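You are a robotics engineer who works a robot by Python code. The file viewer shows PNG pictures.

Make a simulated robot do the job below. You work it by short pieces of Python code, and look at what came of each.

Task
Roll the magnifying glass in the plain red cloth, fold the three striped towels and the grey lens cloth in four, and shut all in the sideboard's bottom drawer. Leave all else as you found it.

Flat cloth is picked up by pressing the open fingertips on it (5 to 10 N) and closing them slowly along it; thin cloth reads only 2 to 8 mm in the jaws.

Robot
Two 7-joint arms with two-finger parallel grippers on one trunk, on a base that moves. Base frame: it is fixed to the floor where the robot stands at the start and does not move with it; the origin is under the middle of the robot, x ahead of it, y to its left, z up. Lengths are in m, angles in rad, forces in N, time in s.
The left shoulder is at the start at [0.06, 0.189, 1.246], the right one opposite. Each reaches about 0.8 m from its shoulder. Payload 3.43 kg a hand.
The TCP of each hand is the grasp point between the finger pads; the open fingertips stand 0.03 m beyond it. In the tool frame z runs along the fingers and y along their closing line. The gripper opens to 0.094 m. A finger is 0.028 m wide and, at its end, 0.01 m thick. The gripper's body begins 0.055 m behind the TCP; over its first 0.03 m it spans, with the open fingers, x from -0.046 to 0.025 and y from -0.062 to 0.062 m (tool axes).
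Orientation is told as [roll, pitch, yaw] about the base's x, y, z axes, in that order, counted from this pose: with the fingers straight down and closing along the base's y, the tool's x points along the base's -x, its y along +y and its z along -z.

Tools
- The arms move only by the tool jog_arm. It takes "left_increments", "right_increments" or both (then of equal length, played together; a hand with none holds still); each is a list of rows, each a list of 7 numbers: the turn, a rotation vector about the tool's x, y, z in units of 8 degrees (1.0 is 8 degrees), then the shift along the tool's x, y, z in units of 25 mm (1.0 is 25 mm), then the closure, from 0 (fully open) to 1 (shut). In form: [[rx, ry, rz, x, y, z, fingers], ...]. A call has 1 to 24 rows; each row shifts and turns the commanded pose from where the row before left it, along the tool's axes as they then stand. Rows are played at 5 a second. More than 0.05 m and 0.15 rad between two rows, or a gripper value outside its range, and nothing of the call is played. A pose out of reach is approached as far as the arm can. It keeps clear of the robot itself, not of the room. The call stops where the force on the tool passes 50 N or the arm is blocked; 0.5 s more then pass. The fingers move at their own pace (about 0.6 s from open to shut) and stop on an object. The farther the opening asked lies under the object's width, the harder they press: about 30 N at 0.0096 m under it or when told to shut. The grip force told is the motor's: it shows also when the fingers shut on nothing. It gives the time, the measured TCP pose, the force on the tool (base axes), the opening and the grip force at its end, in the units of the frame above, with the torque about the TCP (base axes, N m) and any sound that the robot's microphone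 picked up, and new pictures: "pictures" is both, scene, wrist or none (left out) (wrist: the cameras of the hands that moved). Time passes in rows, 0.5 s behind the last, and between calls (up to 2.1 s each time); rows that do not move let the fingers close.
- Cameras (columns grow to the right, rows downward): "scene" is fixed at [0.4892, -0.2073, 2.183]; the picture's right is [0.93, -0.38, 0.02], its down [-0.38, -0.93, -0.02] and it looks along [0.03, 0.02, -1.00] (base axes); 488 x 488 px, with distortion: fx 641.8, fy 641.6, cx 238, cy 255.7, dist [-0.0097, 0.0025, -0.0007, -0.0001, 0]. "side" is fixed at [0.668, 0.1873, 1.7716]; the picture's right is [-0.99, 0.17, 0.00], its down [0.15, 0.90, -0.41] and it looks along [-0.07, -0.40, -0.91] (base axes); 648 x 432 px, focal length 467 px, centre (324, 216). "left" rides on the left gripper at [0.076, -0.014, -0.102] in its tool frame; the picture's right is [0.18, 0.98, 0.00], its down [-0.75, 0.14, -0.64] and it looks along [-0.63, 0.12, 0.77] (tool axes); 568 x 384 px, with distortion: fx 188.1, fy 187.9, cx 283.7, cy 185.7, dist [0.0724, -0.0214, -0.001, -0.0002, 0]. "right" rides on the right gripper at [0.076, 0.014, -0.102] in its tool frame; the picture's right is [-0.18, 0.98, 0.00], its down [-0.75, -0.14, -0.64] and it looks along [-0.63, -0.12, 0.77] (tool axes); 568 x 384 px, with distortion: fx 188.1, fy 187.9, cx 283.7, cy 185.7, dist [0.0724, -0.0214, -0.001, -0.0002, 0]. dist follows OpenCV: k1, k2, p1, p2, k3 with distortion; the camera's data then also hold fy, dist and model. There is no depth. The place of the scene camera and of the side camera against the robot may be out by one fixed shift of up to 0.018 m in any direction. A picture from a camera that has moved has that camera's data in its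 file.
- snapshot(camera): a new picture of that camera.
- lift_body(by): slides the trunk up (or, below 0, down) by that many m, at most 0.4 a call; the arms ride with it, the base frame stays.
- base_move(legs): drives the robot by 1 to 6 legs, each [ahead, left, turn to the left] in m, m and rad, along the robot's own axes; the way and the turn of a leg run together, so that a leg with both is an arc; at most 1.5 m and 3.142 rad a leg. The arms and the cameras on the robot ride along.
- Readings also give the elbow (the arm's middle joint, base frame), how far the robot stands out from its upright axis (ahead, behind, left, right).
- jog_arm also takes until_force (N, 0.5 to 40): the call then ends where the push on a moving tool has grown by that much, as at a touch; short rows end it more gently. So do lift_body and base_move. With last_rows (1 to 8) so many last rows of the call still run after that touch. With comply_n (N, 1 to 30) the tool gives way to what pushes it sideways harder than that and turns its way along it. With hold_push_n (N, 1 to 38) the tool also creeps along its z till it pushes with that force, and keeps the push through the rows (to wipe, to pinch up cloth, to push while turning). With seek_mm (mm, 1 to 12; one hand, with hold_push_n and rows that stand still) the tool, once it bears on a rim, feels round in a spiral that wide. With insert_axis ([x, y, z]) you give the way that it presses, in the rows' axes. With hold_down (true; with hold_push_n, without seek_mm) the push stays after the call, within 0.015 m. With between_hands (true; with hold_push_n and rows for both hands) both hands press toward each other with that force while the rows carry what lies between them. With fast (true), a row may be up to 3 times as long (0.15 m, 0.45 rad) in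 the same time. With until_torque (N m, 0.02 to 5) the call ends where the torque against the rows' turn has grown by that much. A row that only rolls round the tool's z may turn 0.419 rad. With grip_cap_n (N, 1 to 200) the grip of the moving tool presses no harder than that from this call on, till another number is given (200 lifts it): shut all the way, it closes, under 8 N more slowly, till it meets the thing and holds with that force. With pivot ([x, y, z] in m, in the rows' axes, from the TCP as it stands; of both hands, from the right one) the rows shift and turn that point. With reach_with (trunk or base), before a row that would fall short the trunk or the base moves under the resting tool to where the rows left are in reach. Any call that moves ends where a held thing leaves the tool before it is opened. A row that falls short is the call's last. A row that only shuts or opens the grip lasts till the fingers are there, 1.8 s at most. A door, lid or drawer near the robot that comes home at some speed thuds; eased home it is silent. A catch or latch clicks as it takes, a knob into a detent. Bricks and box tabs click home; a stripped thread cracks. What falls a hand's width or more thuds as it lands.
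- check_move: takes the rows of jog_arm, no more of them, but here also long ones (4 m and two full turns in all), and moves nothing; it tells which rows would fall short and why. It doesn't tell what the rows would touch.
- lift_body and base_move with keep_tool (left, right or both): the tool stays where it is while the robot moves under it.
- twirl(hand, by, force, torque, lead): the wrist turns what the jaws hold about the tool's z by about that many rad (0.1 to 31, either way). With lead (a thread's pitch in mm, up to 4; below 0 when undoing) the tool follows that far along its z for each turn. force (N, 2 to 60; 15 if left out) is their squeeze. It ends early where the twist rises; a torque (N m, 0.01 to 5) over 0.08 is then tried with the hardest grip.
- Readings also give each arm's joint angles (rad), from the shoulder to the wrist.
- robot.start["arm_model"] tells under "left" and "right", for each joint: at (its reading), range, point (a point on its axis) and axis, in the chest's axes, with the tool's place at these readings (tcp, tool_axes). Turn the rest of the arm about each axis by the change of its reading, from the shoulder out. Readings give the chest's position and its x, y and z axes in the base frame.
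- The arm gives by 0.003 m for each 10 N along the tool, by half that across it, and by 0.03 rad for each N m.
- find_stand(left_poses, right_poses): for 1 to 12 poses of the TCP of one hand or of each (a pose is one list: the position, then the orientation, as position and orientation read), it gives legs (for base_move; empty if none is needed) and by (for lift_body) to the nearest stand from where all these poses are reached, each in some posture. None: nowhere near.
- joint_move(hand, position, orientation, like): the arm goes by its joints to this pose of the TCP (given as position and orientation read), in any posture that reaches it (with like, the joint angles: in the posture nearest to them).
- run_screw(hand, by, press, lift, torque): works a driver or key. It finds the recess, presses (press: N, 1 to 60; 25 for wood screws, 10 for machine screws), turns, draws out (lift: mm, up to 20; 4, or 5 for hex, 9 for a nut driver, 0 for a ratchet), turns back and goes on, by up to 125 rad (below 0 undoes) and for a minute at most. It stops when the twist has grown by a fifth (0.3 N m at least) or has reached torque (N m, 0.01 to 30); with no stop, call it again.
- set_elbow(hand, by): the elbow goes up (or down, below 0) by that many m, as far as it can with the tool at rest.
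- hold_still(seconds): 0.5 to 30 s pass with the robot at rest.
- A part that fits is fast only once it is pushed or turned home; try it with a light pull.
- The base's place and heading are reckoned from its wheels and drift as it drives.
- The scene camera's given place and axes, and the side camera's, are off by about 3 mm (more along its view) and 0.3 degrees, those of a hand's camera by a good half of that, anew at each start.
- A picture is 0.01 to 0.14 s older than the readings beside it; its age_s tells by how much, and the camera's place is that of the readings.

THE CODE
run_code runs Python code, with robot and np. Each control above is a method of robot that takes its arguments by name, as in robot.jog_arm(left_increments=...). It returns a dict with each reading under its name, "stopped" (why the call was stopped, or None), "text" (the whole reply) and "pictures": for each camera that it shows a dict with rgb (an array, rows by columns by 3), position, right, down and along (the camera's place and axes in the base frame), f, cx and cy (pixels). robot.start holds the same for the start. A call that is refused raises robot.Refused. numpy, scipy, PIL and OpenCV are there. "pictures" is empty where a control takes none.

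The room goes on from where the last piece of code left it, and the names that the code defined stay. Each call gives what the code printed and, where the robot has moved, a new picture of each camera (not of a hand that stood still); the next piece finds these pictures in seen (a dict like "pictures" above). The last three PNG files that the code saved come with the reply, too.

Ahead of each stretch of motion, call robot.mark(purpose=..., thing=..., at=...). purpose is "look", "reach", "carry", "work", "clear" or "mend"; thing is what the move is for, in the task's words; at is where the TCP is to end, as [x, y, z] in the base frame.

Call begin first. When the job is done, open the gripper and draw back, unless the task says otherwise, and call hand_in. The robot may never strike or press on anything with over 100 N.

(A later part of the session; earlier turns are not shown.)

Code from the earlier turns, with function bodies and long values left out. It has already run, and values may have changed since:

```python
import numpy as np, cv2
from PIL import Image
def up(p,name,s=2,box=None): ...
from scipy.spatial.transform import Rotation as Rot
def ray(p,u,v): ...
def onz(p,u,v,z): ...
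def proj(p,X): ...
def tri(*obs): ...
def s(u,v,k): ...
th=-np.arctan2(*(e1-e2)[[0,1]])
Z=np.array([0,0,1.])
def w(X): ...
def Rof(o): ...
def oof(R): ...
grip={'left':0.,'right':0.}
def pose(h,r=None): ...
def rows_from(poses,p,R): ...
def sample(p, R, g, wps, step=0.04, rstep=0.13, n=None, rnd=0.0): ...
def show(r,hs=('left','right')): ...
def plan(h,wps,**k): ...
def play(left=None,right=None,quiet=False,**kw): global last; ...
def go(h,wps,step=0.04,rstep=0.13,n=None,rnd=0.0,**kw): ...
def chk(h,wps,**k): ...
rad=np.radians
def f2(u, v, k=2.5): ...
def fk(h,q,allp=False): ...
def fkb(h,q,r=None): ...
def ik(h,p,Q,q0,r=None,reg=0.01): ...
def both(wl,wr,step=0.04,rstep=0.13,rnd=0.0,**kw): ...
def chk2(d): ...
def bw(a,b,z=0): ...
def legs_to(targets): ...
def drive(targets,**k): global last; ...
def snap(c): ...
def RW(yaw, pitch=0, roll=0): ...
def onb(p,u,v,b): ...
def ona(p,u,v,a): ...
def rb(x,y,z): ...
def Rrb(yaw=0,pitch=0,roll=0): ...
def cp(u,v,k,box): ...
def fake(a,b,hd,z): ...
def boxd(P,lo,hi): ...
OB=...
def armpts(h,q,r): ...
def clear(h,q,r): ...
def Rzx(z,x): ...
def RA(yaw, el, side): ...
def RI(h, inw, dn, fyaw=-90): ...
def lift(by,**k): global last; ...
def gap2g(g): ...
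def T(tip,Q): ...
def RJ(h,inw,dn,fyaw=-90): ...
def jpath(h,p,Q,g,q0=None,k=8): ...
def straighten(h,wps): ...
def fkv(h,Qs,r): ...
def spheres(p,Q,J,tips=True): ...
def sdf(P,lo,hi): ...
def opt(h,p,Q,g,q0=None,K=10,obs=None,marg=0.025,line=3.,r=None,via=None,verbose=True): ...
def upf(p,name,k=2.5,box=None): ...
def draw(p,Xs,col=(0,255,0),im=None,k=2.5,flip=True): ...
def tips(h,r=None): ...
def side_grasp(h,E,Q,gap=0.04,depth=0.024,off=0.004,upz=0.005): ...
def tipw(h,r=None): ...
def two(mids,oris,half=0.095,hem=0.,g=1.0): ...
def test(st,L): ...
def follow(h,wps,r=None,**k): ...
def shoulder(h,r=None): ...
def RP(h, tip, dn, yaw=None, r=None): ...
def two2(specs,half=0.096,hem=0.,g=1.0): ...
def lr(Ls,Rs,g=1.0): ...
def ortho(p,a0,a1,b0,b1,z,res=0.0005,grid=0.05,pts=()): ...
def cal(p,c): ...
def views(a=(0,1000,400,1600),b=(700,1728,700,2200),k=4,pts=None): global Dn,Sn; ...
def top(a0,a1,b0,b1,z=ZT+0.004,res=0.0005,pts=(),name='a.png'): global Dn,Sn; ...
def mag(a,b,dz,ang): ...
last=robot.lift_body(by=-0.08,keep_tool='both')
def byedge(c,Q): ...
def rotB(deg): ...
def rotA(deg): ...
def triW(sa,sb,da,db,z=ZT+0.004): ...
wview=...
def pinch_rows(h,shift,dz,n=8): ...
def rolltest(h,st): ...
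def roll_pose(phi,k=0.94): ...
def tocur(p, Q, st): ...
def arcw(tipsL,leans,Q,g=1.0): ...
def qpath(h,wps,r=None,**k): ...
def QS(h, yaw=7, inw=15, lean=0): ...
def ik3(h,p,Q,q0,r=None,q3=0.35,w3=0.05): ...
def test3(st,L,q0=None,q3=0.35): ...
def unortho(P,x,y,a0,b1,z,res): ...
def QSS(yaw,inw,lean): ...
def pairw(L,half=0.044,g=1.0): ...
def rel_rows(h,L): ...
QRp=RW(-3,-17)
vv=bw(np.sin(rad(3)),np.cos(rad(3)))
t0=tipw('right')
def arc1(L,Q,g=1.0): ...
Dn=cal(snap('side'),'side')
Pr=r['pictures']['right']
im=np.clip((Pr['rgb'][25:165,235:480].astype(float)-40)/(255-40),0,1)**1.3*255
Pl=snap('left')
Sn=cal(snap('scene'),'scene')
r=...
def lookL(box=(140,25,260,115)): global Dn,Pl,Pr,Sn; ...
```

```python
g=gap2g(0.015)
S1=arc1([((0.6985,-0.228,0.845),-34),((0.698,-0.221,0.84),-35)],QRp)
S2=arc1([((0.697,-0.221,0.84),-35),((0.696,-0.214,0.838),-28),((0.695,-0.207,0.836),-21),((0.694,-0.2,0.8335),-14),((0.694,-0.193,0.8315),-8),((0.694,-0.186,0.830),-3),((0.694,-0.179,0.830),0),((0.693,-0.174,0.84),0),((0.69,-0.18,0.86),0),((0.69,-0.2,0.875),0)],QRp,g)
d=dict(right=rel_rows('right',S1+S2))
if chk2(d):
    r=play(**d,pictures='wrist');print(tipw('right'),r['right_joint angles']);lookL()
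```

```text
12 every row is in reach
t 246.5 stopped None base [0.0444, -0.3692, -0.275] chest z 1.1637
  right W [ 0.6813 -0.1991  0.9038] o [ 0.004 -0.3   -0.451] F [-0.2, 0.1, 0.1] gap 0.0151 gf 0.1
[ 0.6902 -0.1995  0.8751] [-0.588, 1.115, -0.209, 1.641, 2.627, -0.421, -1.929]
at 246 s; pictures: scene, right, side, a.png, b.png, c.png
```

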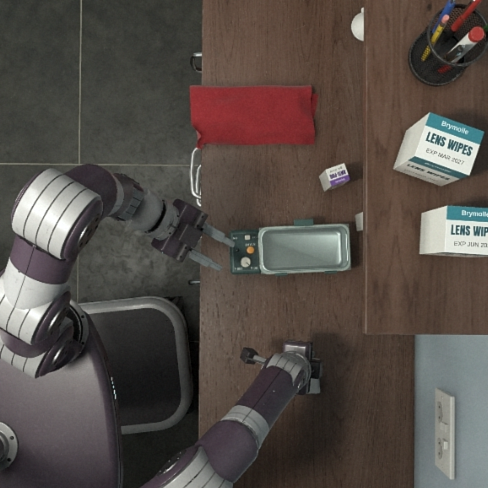

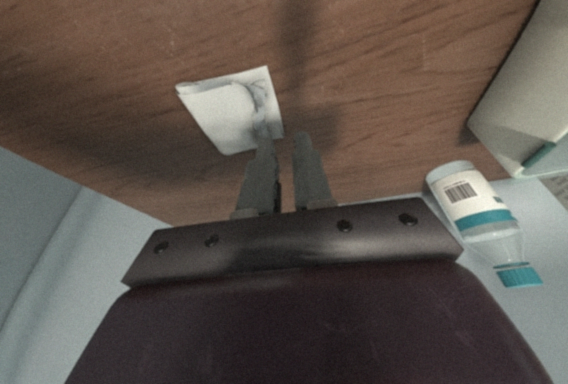

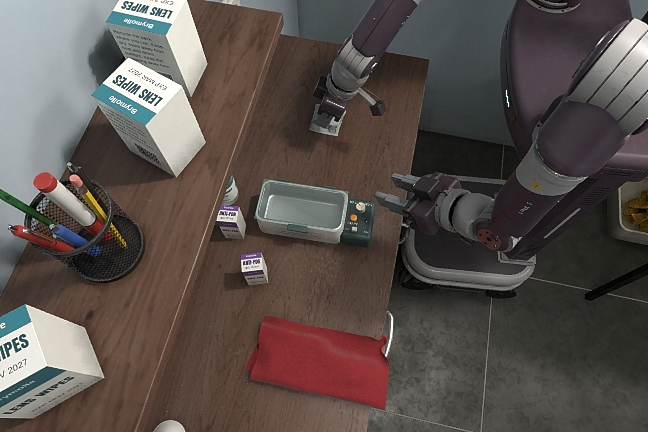

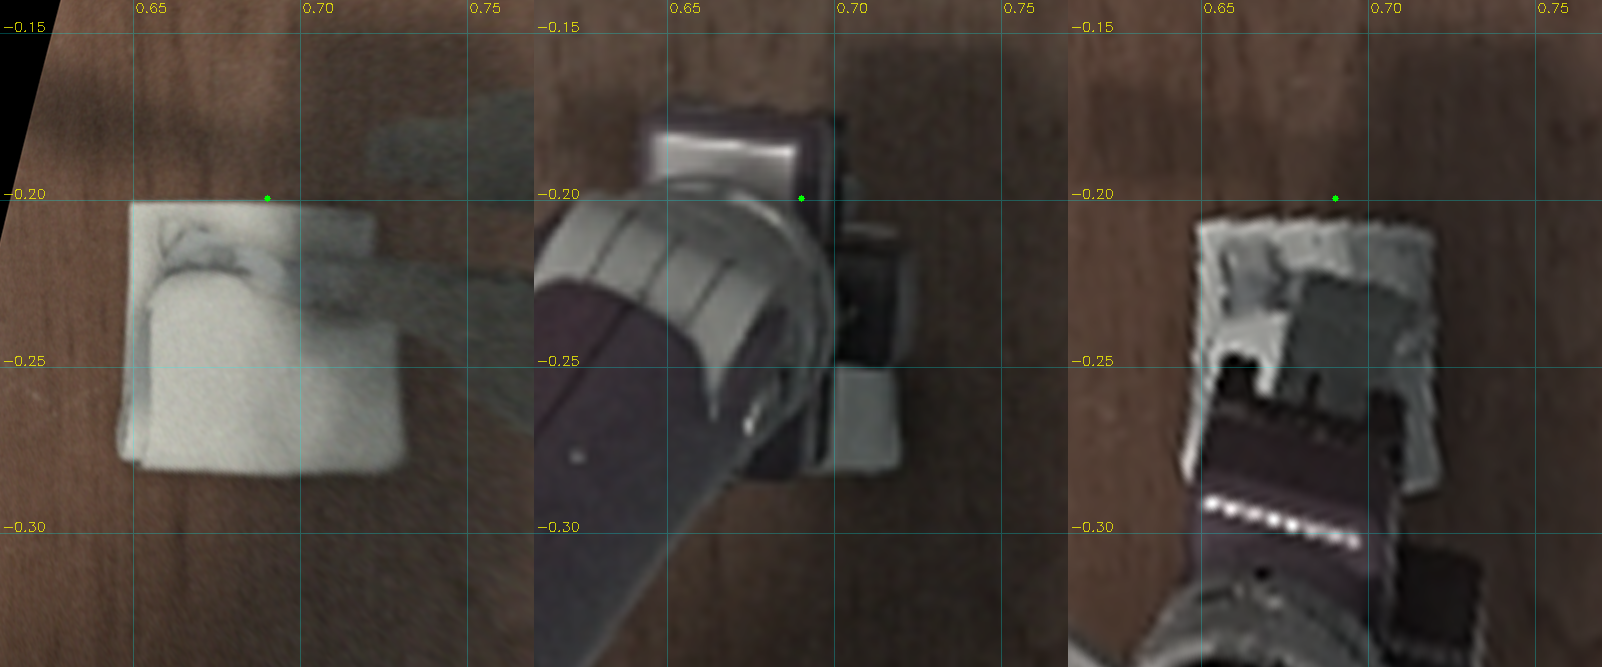

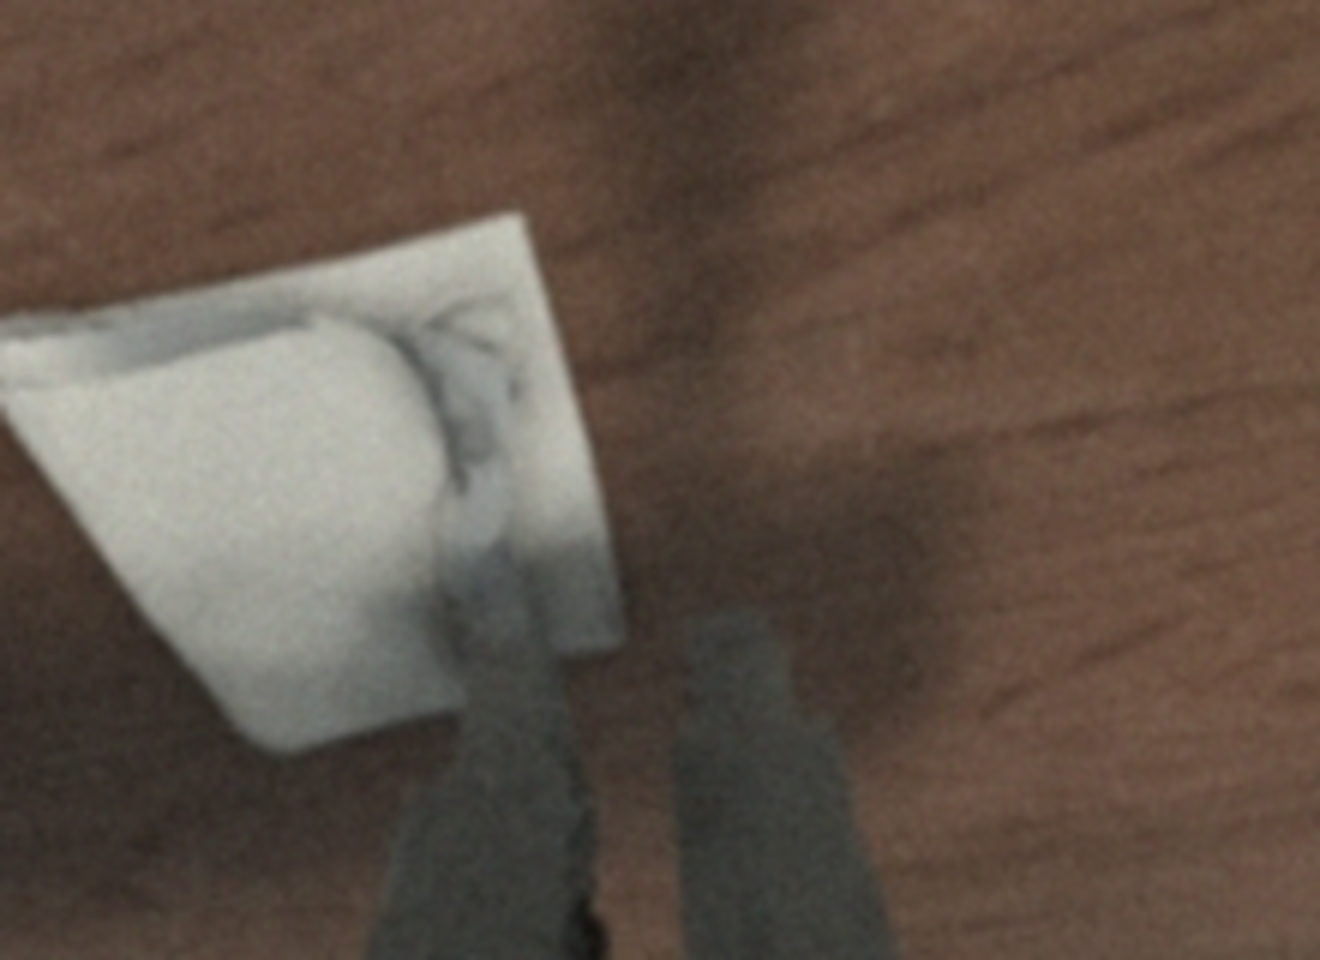

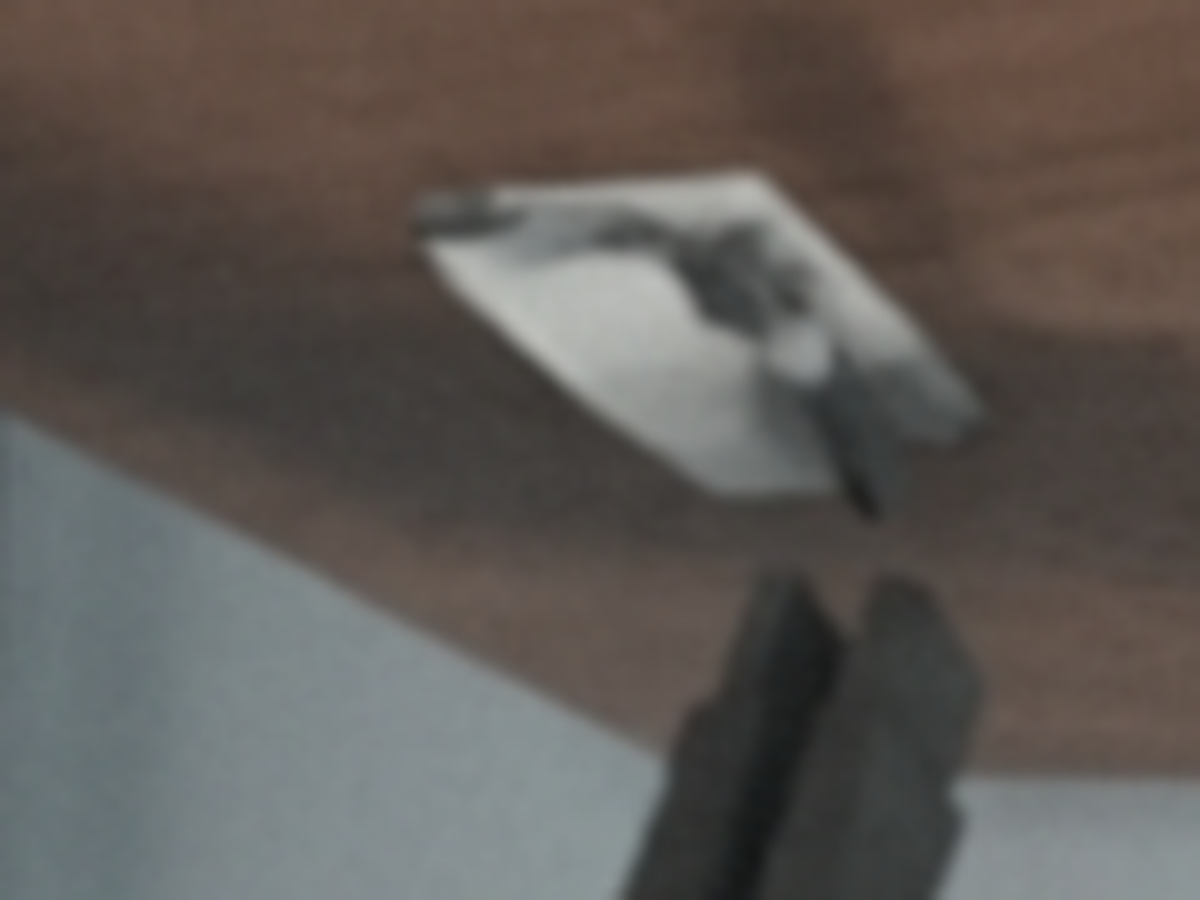

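```python
QI=RW(-2,-14)
robot.mark(purpose='mend',thing='curled edge of the grey lens cloth',at=[float(x) for x in T((0.684,-0.255,0.825),QI)])
r=go('right',[(T((0.684,-0.255,0.856),QI),QI,gap2g(0.003))],step=0.02,pictures='wrist');print(tipw('right'),r['right_joint angles']);lookL()
up(Pr,'b.png',s=8,box=(230,60,390,180))
```

```text
t 248.2 stopped None base [0.0444, -0.3692, -0.275] chest z 1.1638
  right W [ 0.6765 -0.255   0.8847] o [-0.002 -0.241 -0.428] F [-0.2, 0.0, 0.3] gap 0.0034 gf 0.2
[ 0.6836 -0.2553  0.8556] [-0.48, 1.072, -0.157, 1.754, 2.662, -0.311, -2.066]
at 248 s; pictures: scene, right, side, a.png, c.png, b.png
```

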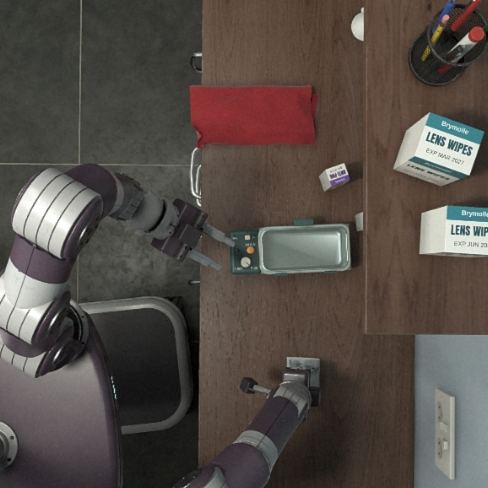

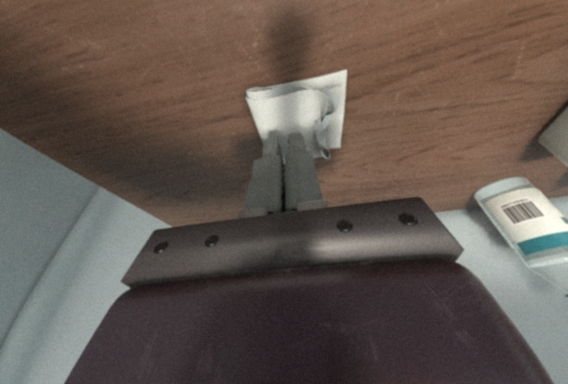

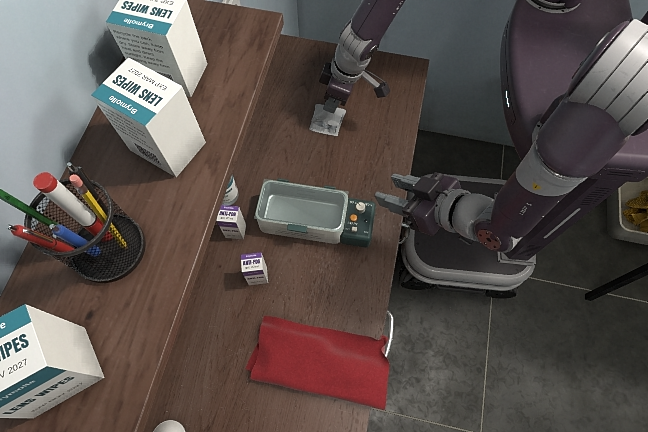

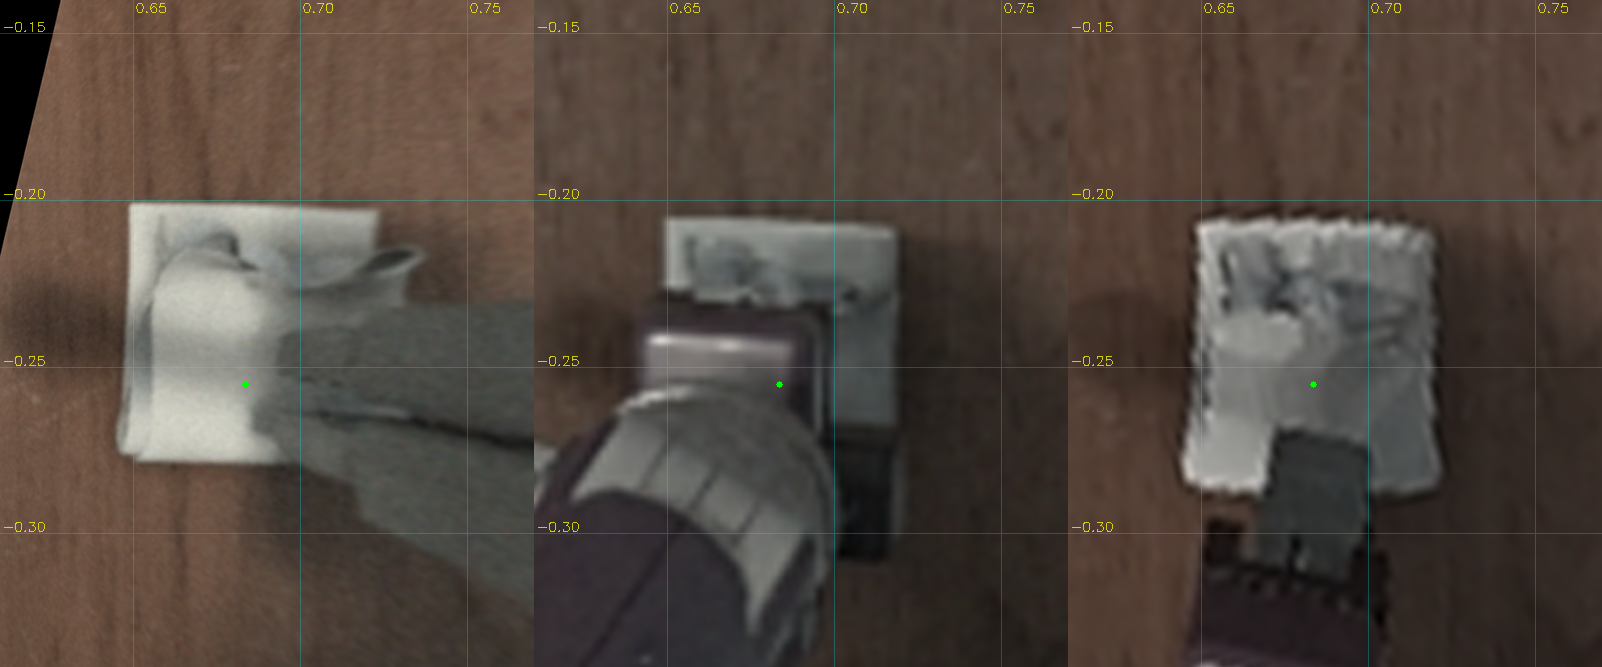

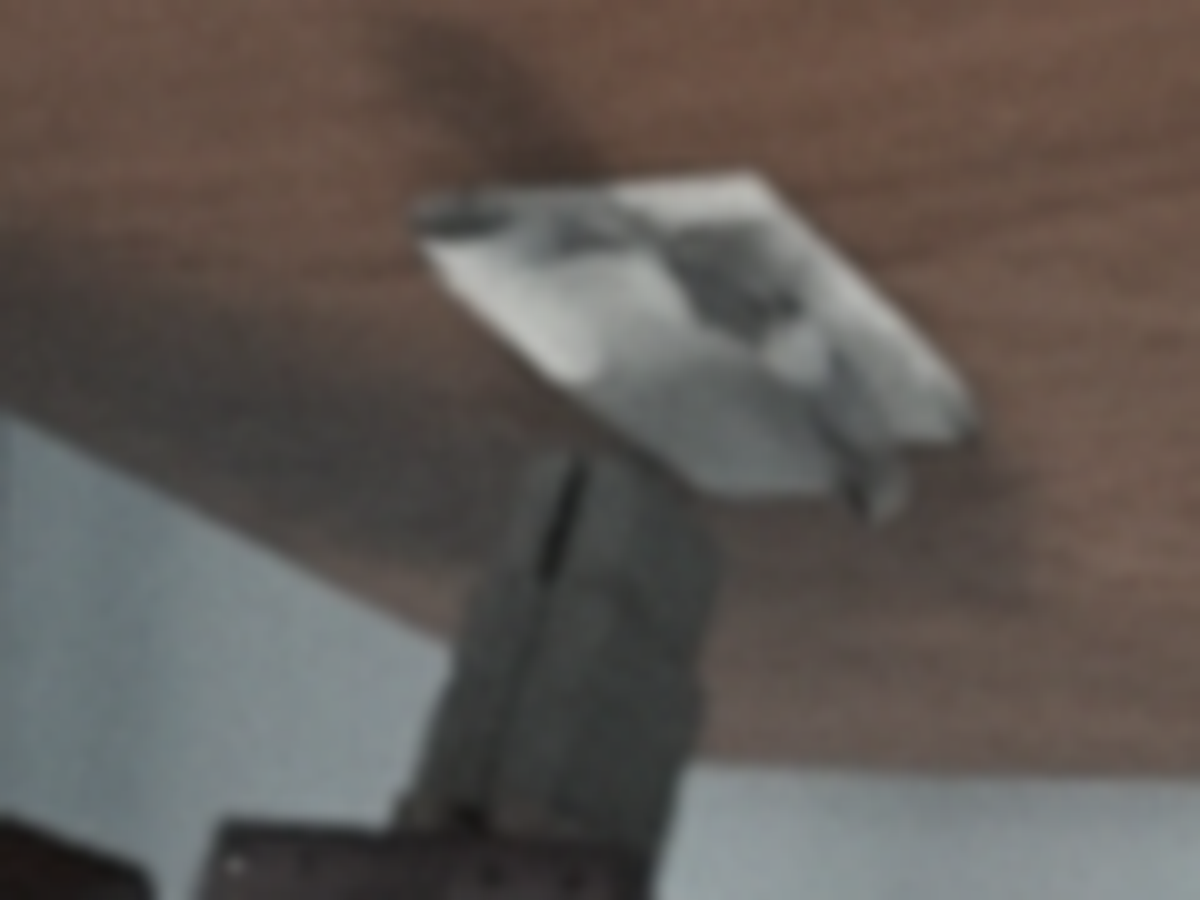

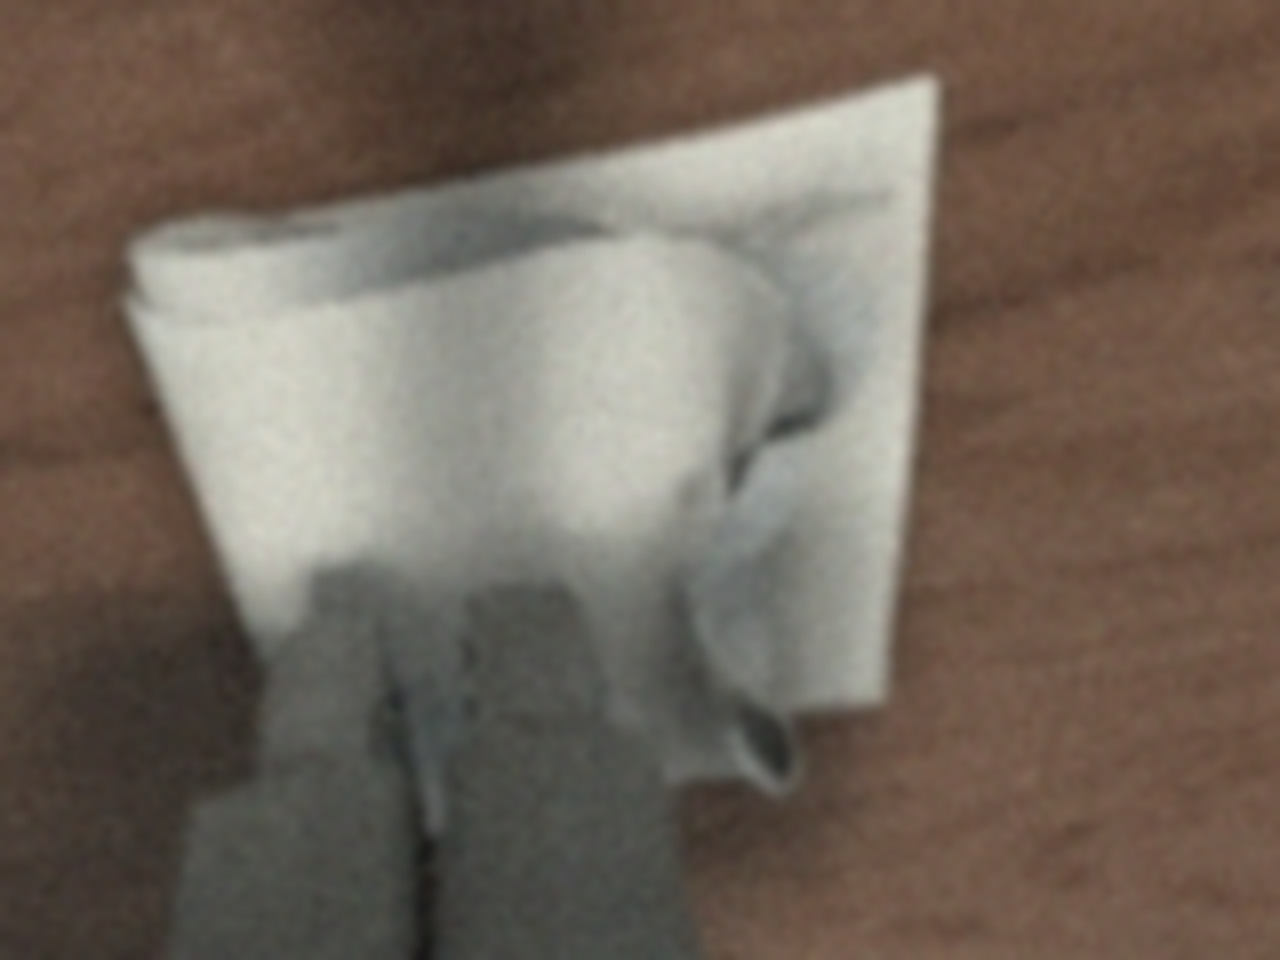

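```python
QI=rotA(1)@RW(-2,-13)
r=go('right',[(T((0.688,-0.257,0.835),QI),QI,grip['right']),(T((0.688,-0.257,0.8235),QI),QI,grip['right'])],step=0.009,pictures='wrist');print(tipw('right'));wview(r)
```

```text
t 249.5 stopped None base [0.0444, -0.3692, -0.275] chest z 1.1638
  right W [ 0.6819 -0.2574  0.8535] o [ 0.016 -0.23  -0.438] F [-0.2, -0.2, 1.6] gap 0.0034 gf 0.1
[ 0.6888 -0.2571  0.8243]
at 250 s; pictures: scene, right, side, c.png
```

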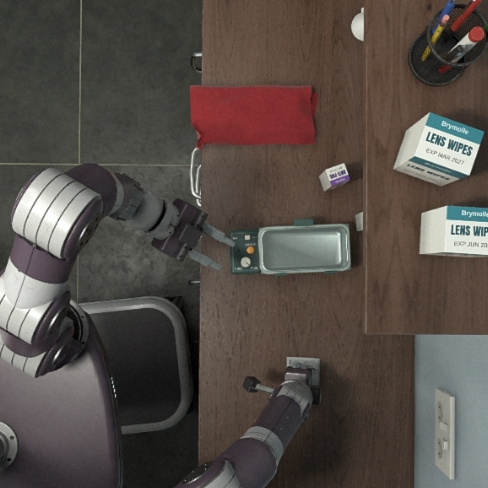

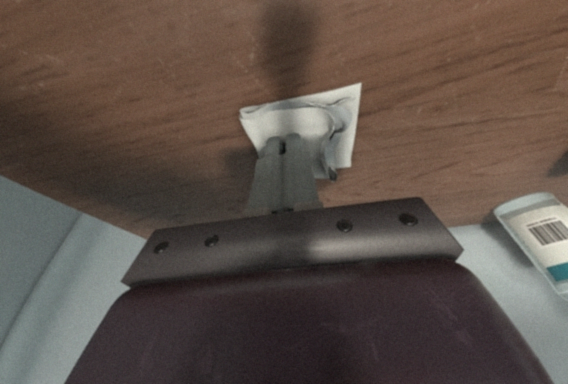

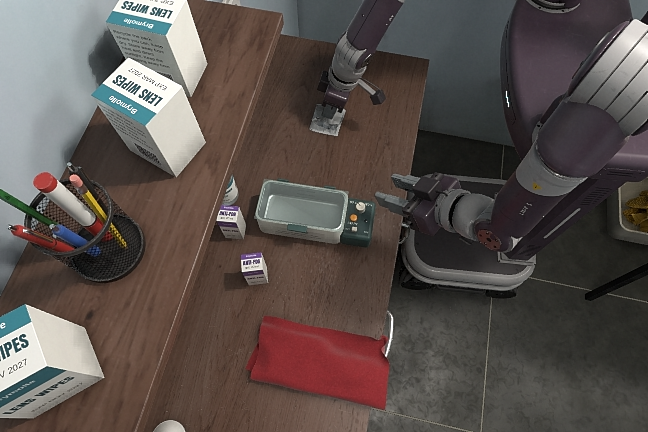

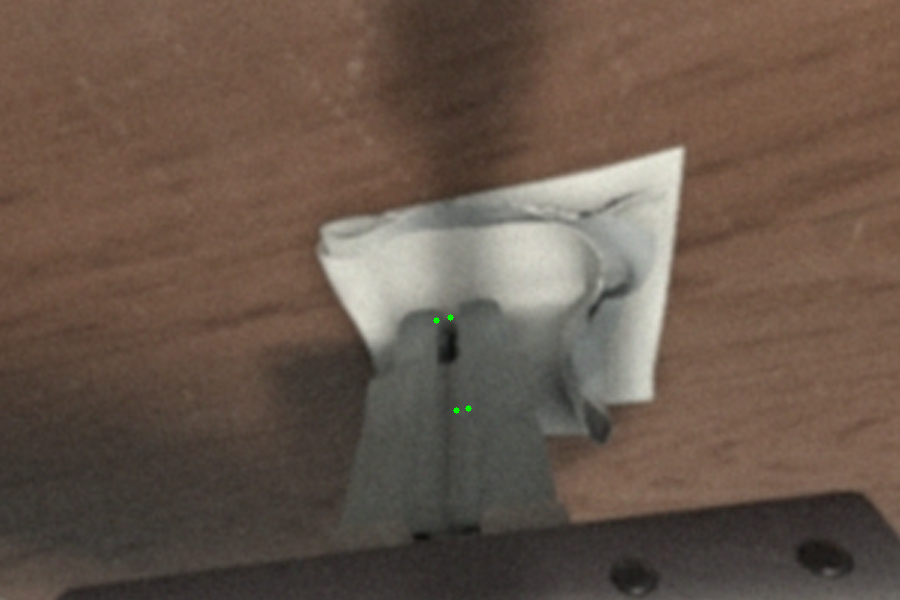

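```python
def iron_rows(h,gap1,dirv,dz=0.0007,n=8):
    p,Q=pose(h);g0=0.094*(1-grip[h]);L=[]
    for i in range(1,n+1):
        gg=g0+(gap1-g0)*i/n;L.append((p-Z*dz+dirv*(gg-g0)/2,Q,gap2g(gg)))
    return rows_from(L,p,Q)
r=play(right=iron_rows('right',0.047,bw(0.035,1.0),0.0009),pictures='wrist');print(tipw('right'));wview(r);up(r['pictures']['right'],'b.png',s=8,box=(210,60,370,200))
```

```text
t 251.6 stopped None base [0.0444, -0.3692, -0.275] chest z 1.1638
  right W [ 0.6823 -0.235   0.8534] o [ 0.009 -0.227 -0.436] F [-0.9, -0.6, 3.7] gap 0.0468 gf 0.4
[ 0.689  -0.235   0.8242]
at 252 s; pictures: scene, right, side, c.png, b.png
```

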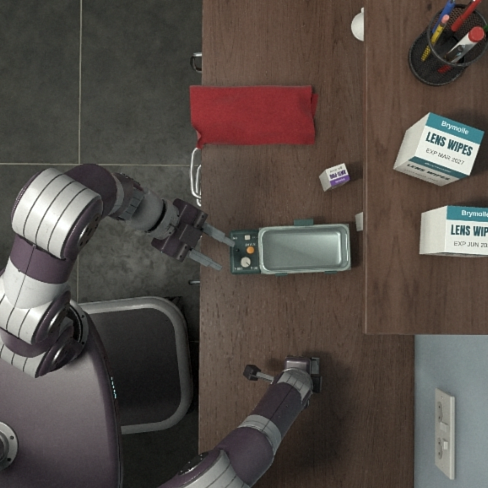

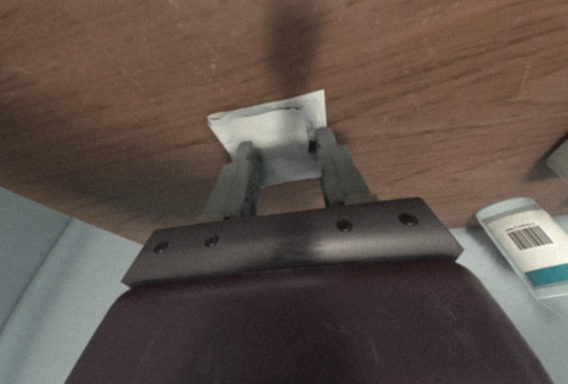

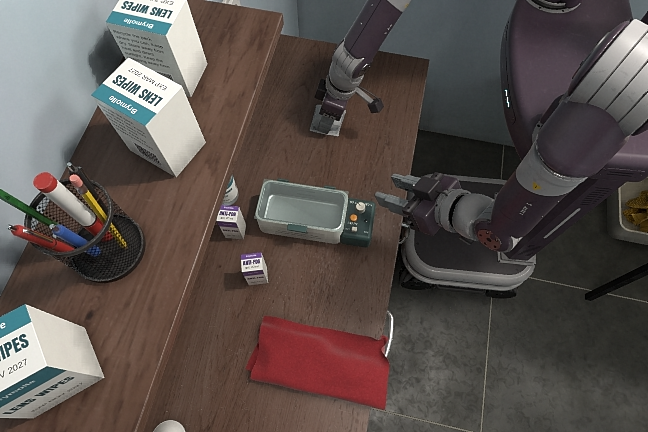

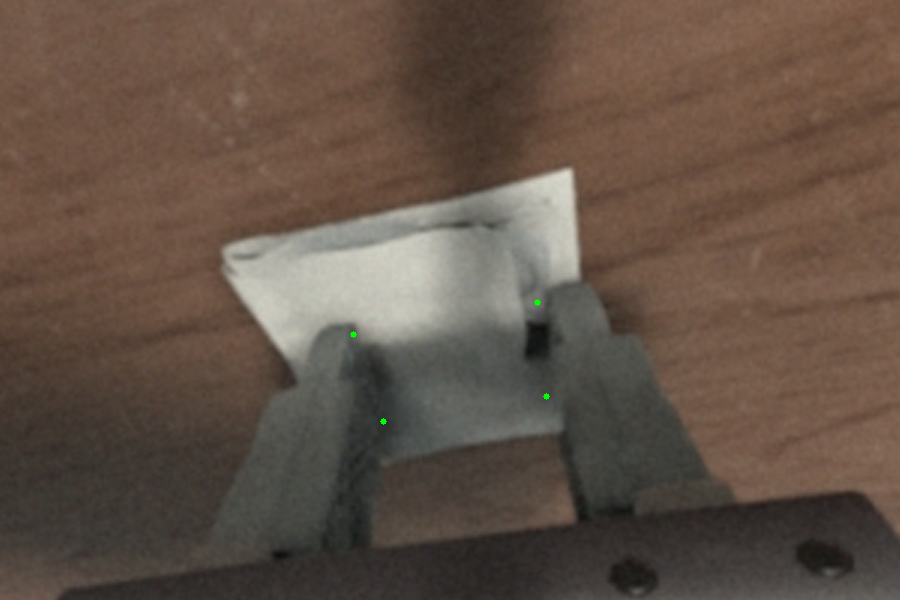

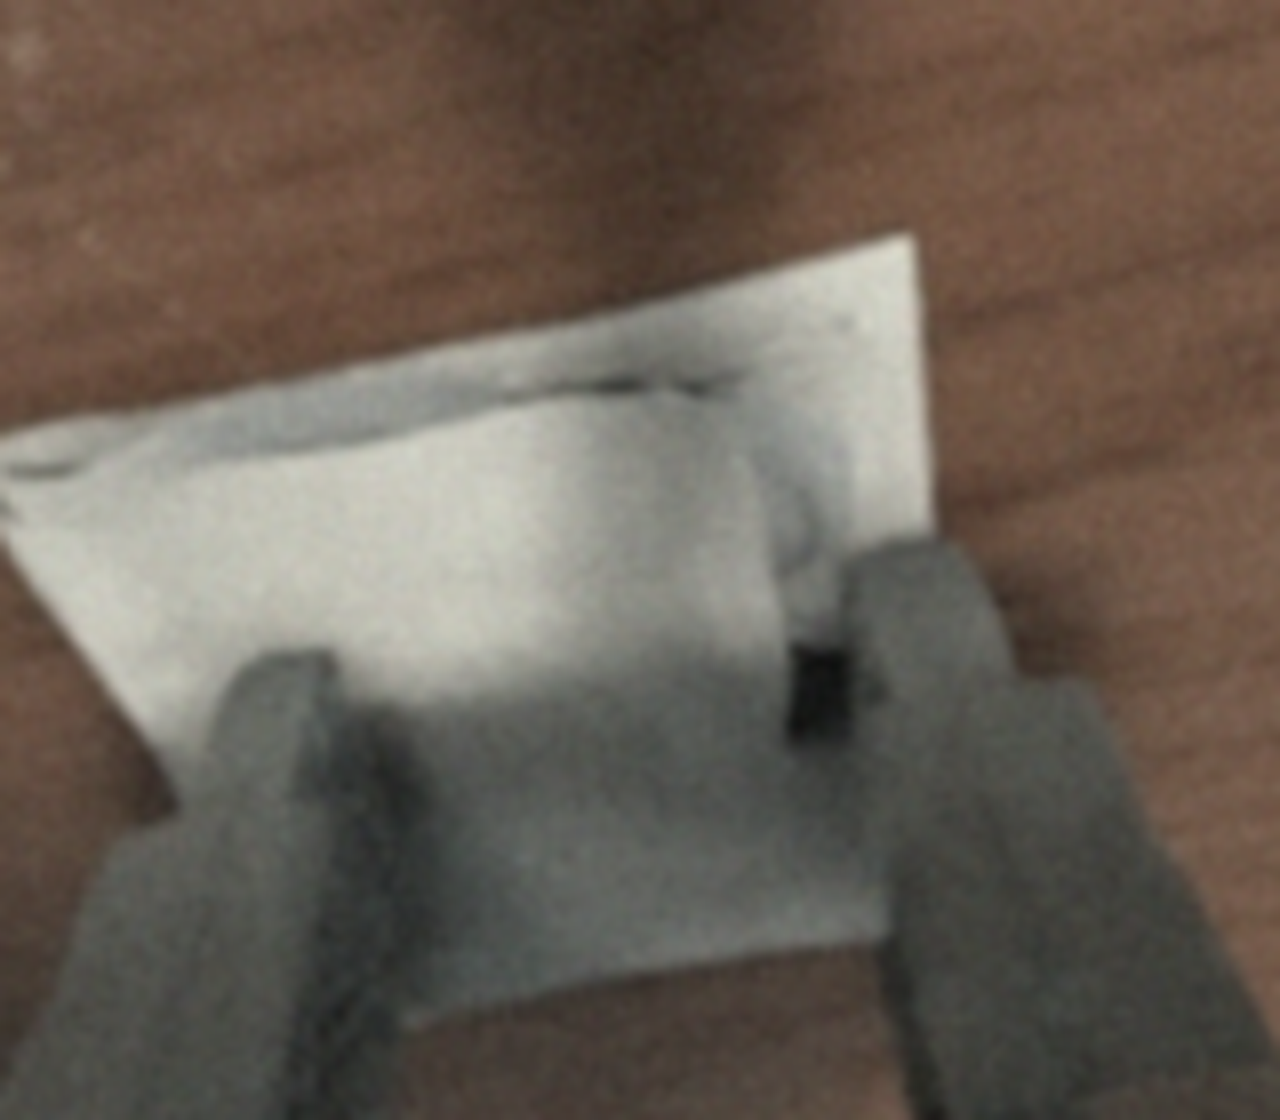

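```python
def RG(h,psi,phi=0,inw=45,dn=10):
    ax=bw(-np.sin(rad(psi)),np.cos(rad(psi)))
    return Rot.from_rotvec(ax*rad(phi)).as_matrix()@RJ(h,inw,dn,fyaw=psi)
def relw(st,f,l,z):
    c,s_=np.cos(rad(st[2])),np.sin(rad(st[2]));return np.array([st[0]+c*f-s_*l,st[1]+s_*f+c*l,z])
def stand():
    x,y,h=last['robot x, y, heading'];p=w(np.array([x,y,0]));return (p[0],p[1],np.degrees(h-th),last['chest position'][2])
OB['rail']=([-0.13,-0.88,0.89],[0.555,-0.735,1.37]);OB['cleaner']=([0.522,-0.025,0.8],[0.77,0.105,0.9])
print(w(RG('left',0,50)[:,2]),stand())
qn=[0.3,0.8,0.35,1.8,-0.8,-1.0,0.0]
st=(0.07,-0.18,-90,1.16);L=[]
for h,sg in(('left',1),('right',-1)):
    L+=[(h,relw(st,0.46,sg*0.18,1.0),RG(h,-90,10)),(h,relw(st,0.575,sg*0.095,0.914),RG(h,-90,0)),(h,relw(st,0.45,sg*0.095,1.0),RG(h,-90,25)),(h,relw(st,0.36,sg*0.095,1.03),RG(h,-90,45))]
test3(st,L,q0=qn)
st=(0.07,-0.2225,0,1.30);L=[]
for h,sg in(('left',1),('right',-1)):
    L+=[(h,relw(st,0.36,sg*0.095,1.17),RG(h,0,45)),(h,relw(st,0.36,sg*0.095,1.0),RG(h,0,50)),(h,relw(st,0.50,sg*0.095,0.95),RG(h,0,50)),(h,relw(st,0.635,sg*0.095,0.94),RG(h,0,50)),(h,relw(st,0.385,sg*0.095,0.845),RG(h,0,55))]
test3(st,L,q0=qn)
```

```text
[ 0.3146 -0.6964 -0.6451] (np.float64(0.18394137316054268), np.float64(-0.3231804004574132), np.float64(7.033004165763401), 1.1638)
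(0.07, -0.18, -90, 1.16)
   left [ 0.25 -0.64  1.  ] [ 0.56  0.67  0.35  2.1  -1.38 -1.27  0.15] 0.0 0.0 {}
   left [ 0.165 -0.755  0.914] [ 0.19  1.09  0.35  1.62 -0.99 -1.35  0.07] 0.0 0.0 {}
   left [ 0.165 -0.63   1.   ] [ 0.26  0.52  0.35  2.23 -1.18 -1.08  0.39] 0.0 0.0 {}
   left [ 0.165 -0.54   1.03 ] [ 0.31  0.19  0.35  2.42 -1.54 -0.89  0.92] 0.0 0.0 {}
   right [-0.11 -0.64  1.  ] [ 0.56  0.67  0.35  2.1  -1.38 -1.27  0.15] 0.0 0.0 {}
   right [-0.025 -0.755  0.914] [ 0.2   1.09  0.35  1.62 -1.   -1.35  0.07] 0.0 0.0 {}
   right [-0.025 -0.63   1.   ] [ 0.27  0.52  0.35  2.22 -1.18 -1.08  0.39] 0.0 0.0 {}
   right [-0.025 -0.54   1.03 ] [ 0.32  0.2   0.35  2.41 -1.55 -0.89  0.92] 0.0 0.0 {}
(0.07, -0.2225, 0, 1.3)
   left [ 0.43  -0.128  1.17 ] [ 0.31  0.2   0.35  2.42 -1.54 -0.89  0.92] 0.0 0.0 {}
   left [ 0.43  -0.128  1.   ] [ 0.29  0.89  0.35  2.2  -1.21 -0.94  0.42] 0.0 0.0 {}
   left [ 0.57  -0.128  0.95 ] [ 0.18  1.08  0.35  1.58 -1.45 -0.84  0.97] 0.0 0.0 {}
   left [ 0.705 -0.128  0.94 ] [ 0.14  1.36  0.35  0.74 -1.9  -0.88  1.71] 0.0 0.0 {'cleaner': 0.059}
   left [ 0.455 -0.128  0.845] [ 0.25  1.37  0.35  1.66 -1.26 -0.89  0.58] 0.0 0.0 {'sb': 0.052, 'cleaner': 0.034}
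   right [ 0.43  -0.318  1.17 ] [ 0.32  0.2   0.35  2.41 -1.55 -0.89  0.92] 0.0 0.0 {}
   right [ 0.43  -0.318  1.   ] [ 0.3   0.89  0.35  2.2  -1.22 -0.94  0.42] 0.0 0.0 {}
   right [ 0.57  -0.318  0.95 ] [ 0.19  1.08  0.35  1.57 -1.46 -0.85  0.97] 0.0 0.0 {}
   right [ 0.705 -0.318  0.94 ] [ 0.14  1.37  0.35  0.74 -1.9  -0.89  1.71] 0.0 0.0 {}
   right [ 0.455 -0.318  0.845] [ 0.26  1.37  0.35  1.66 -1.27 -0.89  0.58] 0.0 0.0 {'sb': 0.052}
at 252 s; pictures: none, as the robot has not moved
```

```python
st=stand();g=gap2g(0.04)
p,Q=pose('right')
t=relw(st,0.46,-0.18,1.0);Qr=RG('right',st[2],10)
t1=np.array([0.675,-0.245,0.87]);Q1=RW(0,-28);t2=np.array([0.66,-0.33,0.94]);Q2=RW(14,-55)
wr=[(p+Z*0.018,Q,grip['right']),(T(t1,Q1),Q1,g),(T(t2,Q2),Q2,g),(T(t,Qr),Qr,g)]
Ql=RG('left',st[2],10);wl=[(T(relw(st,0.46,0.18,1.005),Ql),Ql,g)]
d=both(wl,wr,rnd=0.015)
print(qpath('right',wr).round(2));follow('right',wr);follow('left',wl)
robot.mark(purpose='reach',thing='yellow striped towel',at=[float(x) for x in bw(-0.025,-0.73,0.92)])
if chk2(d):
    r=play(**d);print(r['left_joint angles'],r['right_joint angles'],w(np.array(r['right_elbow'])))
    top(0.61,0.77,-0.34,-0.14,z=0.82,res=0.0003)
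```

```text
[[-0.5   1.18 -0.15  1.62  2.72 -0.33 -2.09]
 [-0.52  1.09 -0.13  1.71  2.5  -0.28 -1.88]
 [-0.55  0.82  0.3   1.6   1.91 -0.26 -1.27]
 [-0.58  0.55  0.72  1.47  1.5  -0.32 -0.89]
 [-0.56  0.3   1.05  1.39  1.17 -0.36 -0.63]
 [-0.53  0.09  1.29  1.37  0.87 -0.43 -0.42]
 [-0.48 -0.07  1.44  1.41  0.62 -0.53 -0.26]
 [-0.42 -0.2   1.54  1.49  0.39 -0.66 -0.14]
 [-0.25 -0.26  1.57  1.55 -0.   -0.72  0.04]
 [-0.05 -0.25  1.54  1.6  -0.39 -0.82  0.18]
 [ 0.14 -0.2   1.5   1.6  -0.72 -0.92  0.27]
 [ 0.31 -0.12  1.45  1.56 -1.02 -1.02  0.35]
 [ 0.45 -0.02  1.39  1.49 -1.28 -1.12  0.41]
 [ 0.56  0.09  1.33  1.4  -1.49 -1.23  0.47]]
right end [ 0.56  0.09  1.33  1.4  -1.49 -1.23  0.47] max step 0.6 {'rail': 0.053}
left end [ 0.55  0.7   0.28  2.15 -1.37 -1.27  0.14] max step 0.1 {'cleaner': 0.048}
13 every row is in reach
t 255.2 stopped None base [0.0444, -0.3692, -0.275] chest z 1.1641
  left W [ 0.5969 -0.0697  1.0133] o [-0.407 -1.246 -0.661] F [1.1, 1.1, 1.8] gap 0.0386 gf 0.1
  right W [ 0.6459 -0.4703  1.0062] o [ 0.424 -1.254  0.101] F [0.8, -2.3, 0.5] gap 0.0418 gf 0.1
[0.56, 0.695, 0.295, 2.142, -1.374, -1.272, 0.143] [0.562, 0.501, 0.682, 1.871, -1.41, -1.269, 0.223] [ 0.4765 -0.6045  1.331 ]
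at 255 s; pictures: scene, right, left, side, a.png
```

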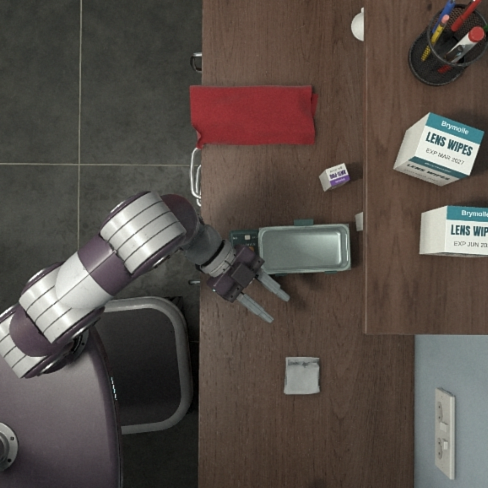

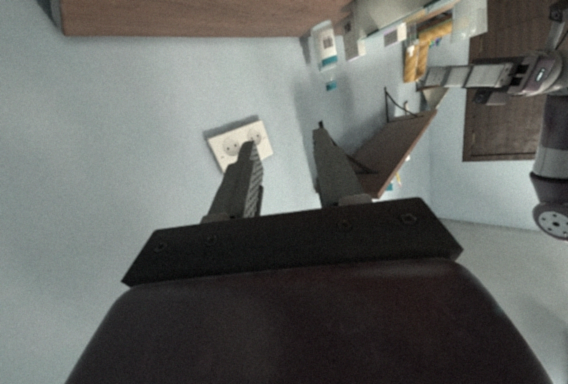

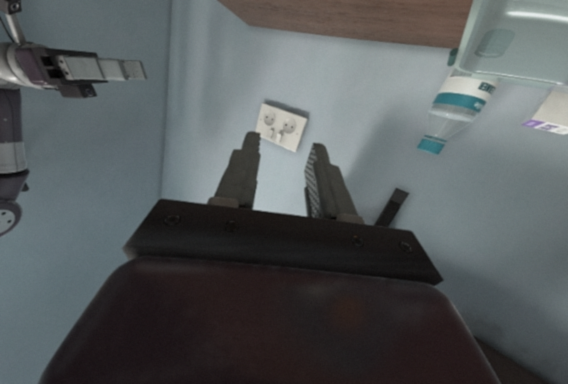

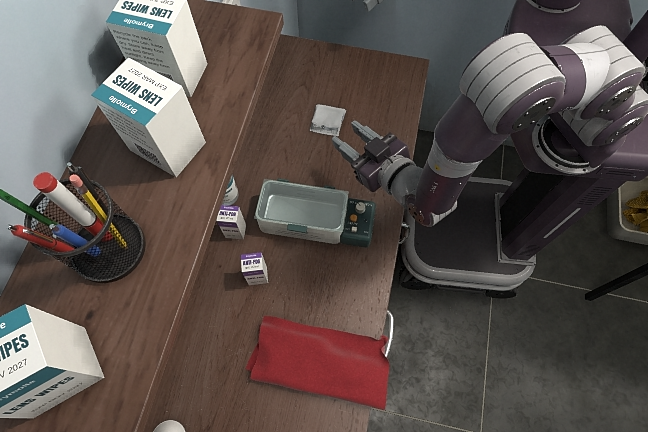

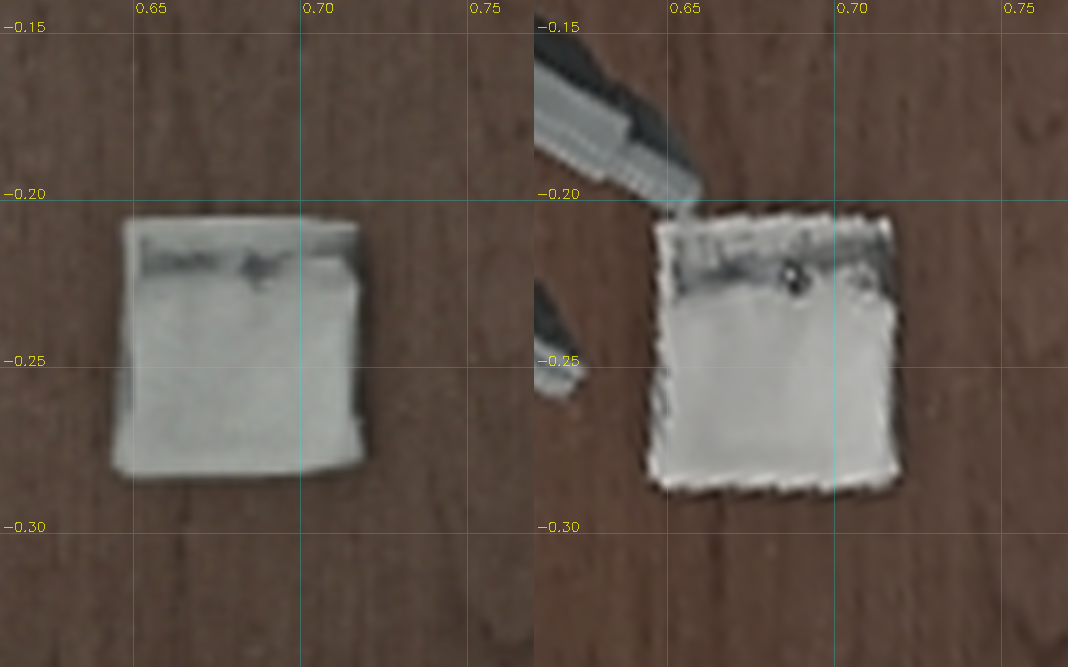

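```python
def sweep(targets,dz=0):
    st=stand();x,y,h=last['robot x, y, heading'];cl={}
    for (f,l,t) in legs_to(targets):
        n=12
        for i in range(n):
            hm=h+t/n/2;x+=(f*np.cos(hm)-l*np.sin(hm))/n;y+=(f*np.sin(hm)+l*np.cos(hm))/n;h+=t/n
            p=w(np.array([x,y,0]));hd=np.degrees(h-th);r_=fake(p[0],p[1],hd,st[3]+dz)
            for hh in('left','right'):
                for k,v in clear(hh,np.array(last[hh+'_joint angles']),r_).items():cl[hh[0]+k]=min(cl.get(hh[0]+k,9),v)
            c,s_=abs(np.cos(rad(hd))),abs(np.sin(rad(hd)));cl['base-sb']=min(cl.get('base-sb',9),round(float(0.465-p[0]-(0.165*(c+s_)+0.07)),3))
    print({k:v for k,v in cl.items() if v<0.1})
tg=[(0.11,-0.19,th+rad(-12)),(0.07,-0.175,th+rad(-90))]
sweep(tg);print(np.round(legs_to(tg),3))
tg=[(0.12,-0.19,th+rad(-20)),(0.07,-0.165,th+rad(-90))]
sweep(tg);print(np.round(legs_to(tg),3))
```

```text
{'lcleaner': 0.042, 'rrail': 0.014, 'base-sb': 0.039}
[[-0.08   0.13  -0.332]
 [-0.04  -0.023 -1.361]]
{'lcleaner': 0.042, 'rrail': 0.017, 'base-sb': 0.041}
[[-0.079  0.126 -0.472]
 [-0.052 -0.028 -1.222]]
at 255 s; pictures: none, as the robot has not moved
```

```python
tg=[(0.12,-0.165,th+rad(-15)),(0.07,-0.16,th+rad(-90))]
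sweep(tg)
drive(tg)
Pr,Pl=snap('right'),snap('left')
upf(Pl,'a.png');upf(Pr,'b.png');print(tipw('left'),tipw('right'))
```

```text
{'lcleaner': 0.042, 'rrail': 0.032, 'base-sb': 0.039}
[[-0.0752  0.1543 -0.3845]
 [-0.037  -0.0394 -1.309 ]]
t 260.0 stopped None base [-0.0028, -0.171, -1.971] chest z 1.1639
  left W [ 0.2627 -0.6027  1.0131] o [-0.407 -1.246 -2.358] F [0.4, -1.2, 2.1] gap 0.0386 gf 0.0
  right W [-0.1411 -0.6017  1.0061] o [ 0.424 -1.255 -1.595] F [-2.7, -0.7, 0.3] gap 0.0418 gf 0.1
base W [ 0.0637 -0.1587] -1.5732509210009518
[ 0.2418 -0.6224  1.0043] [-0.1202 -0.6214  0.9976]
at 260 s; pictures: scene, right, left, side, a.png, b.png
```

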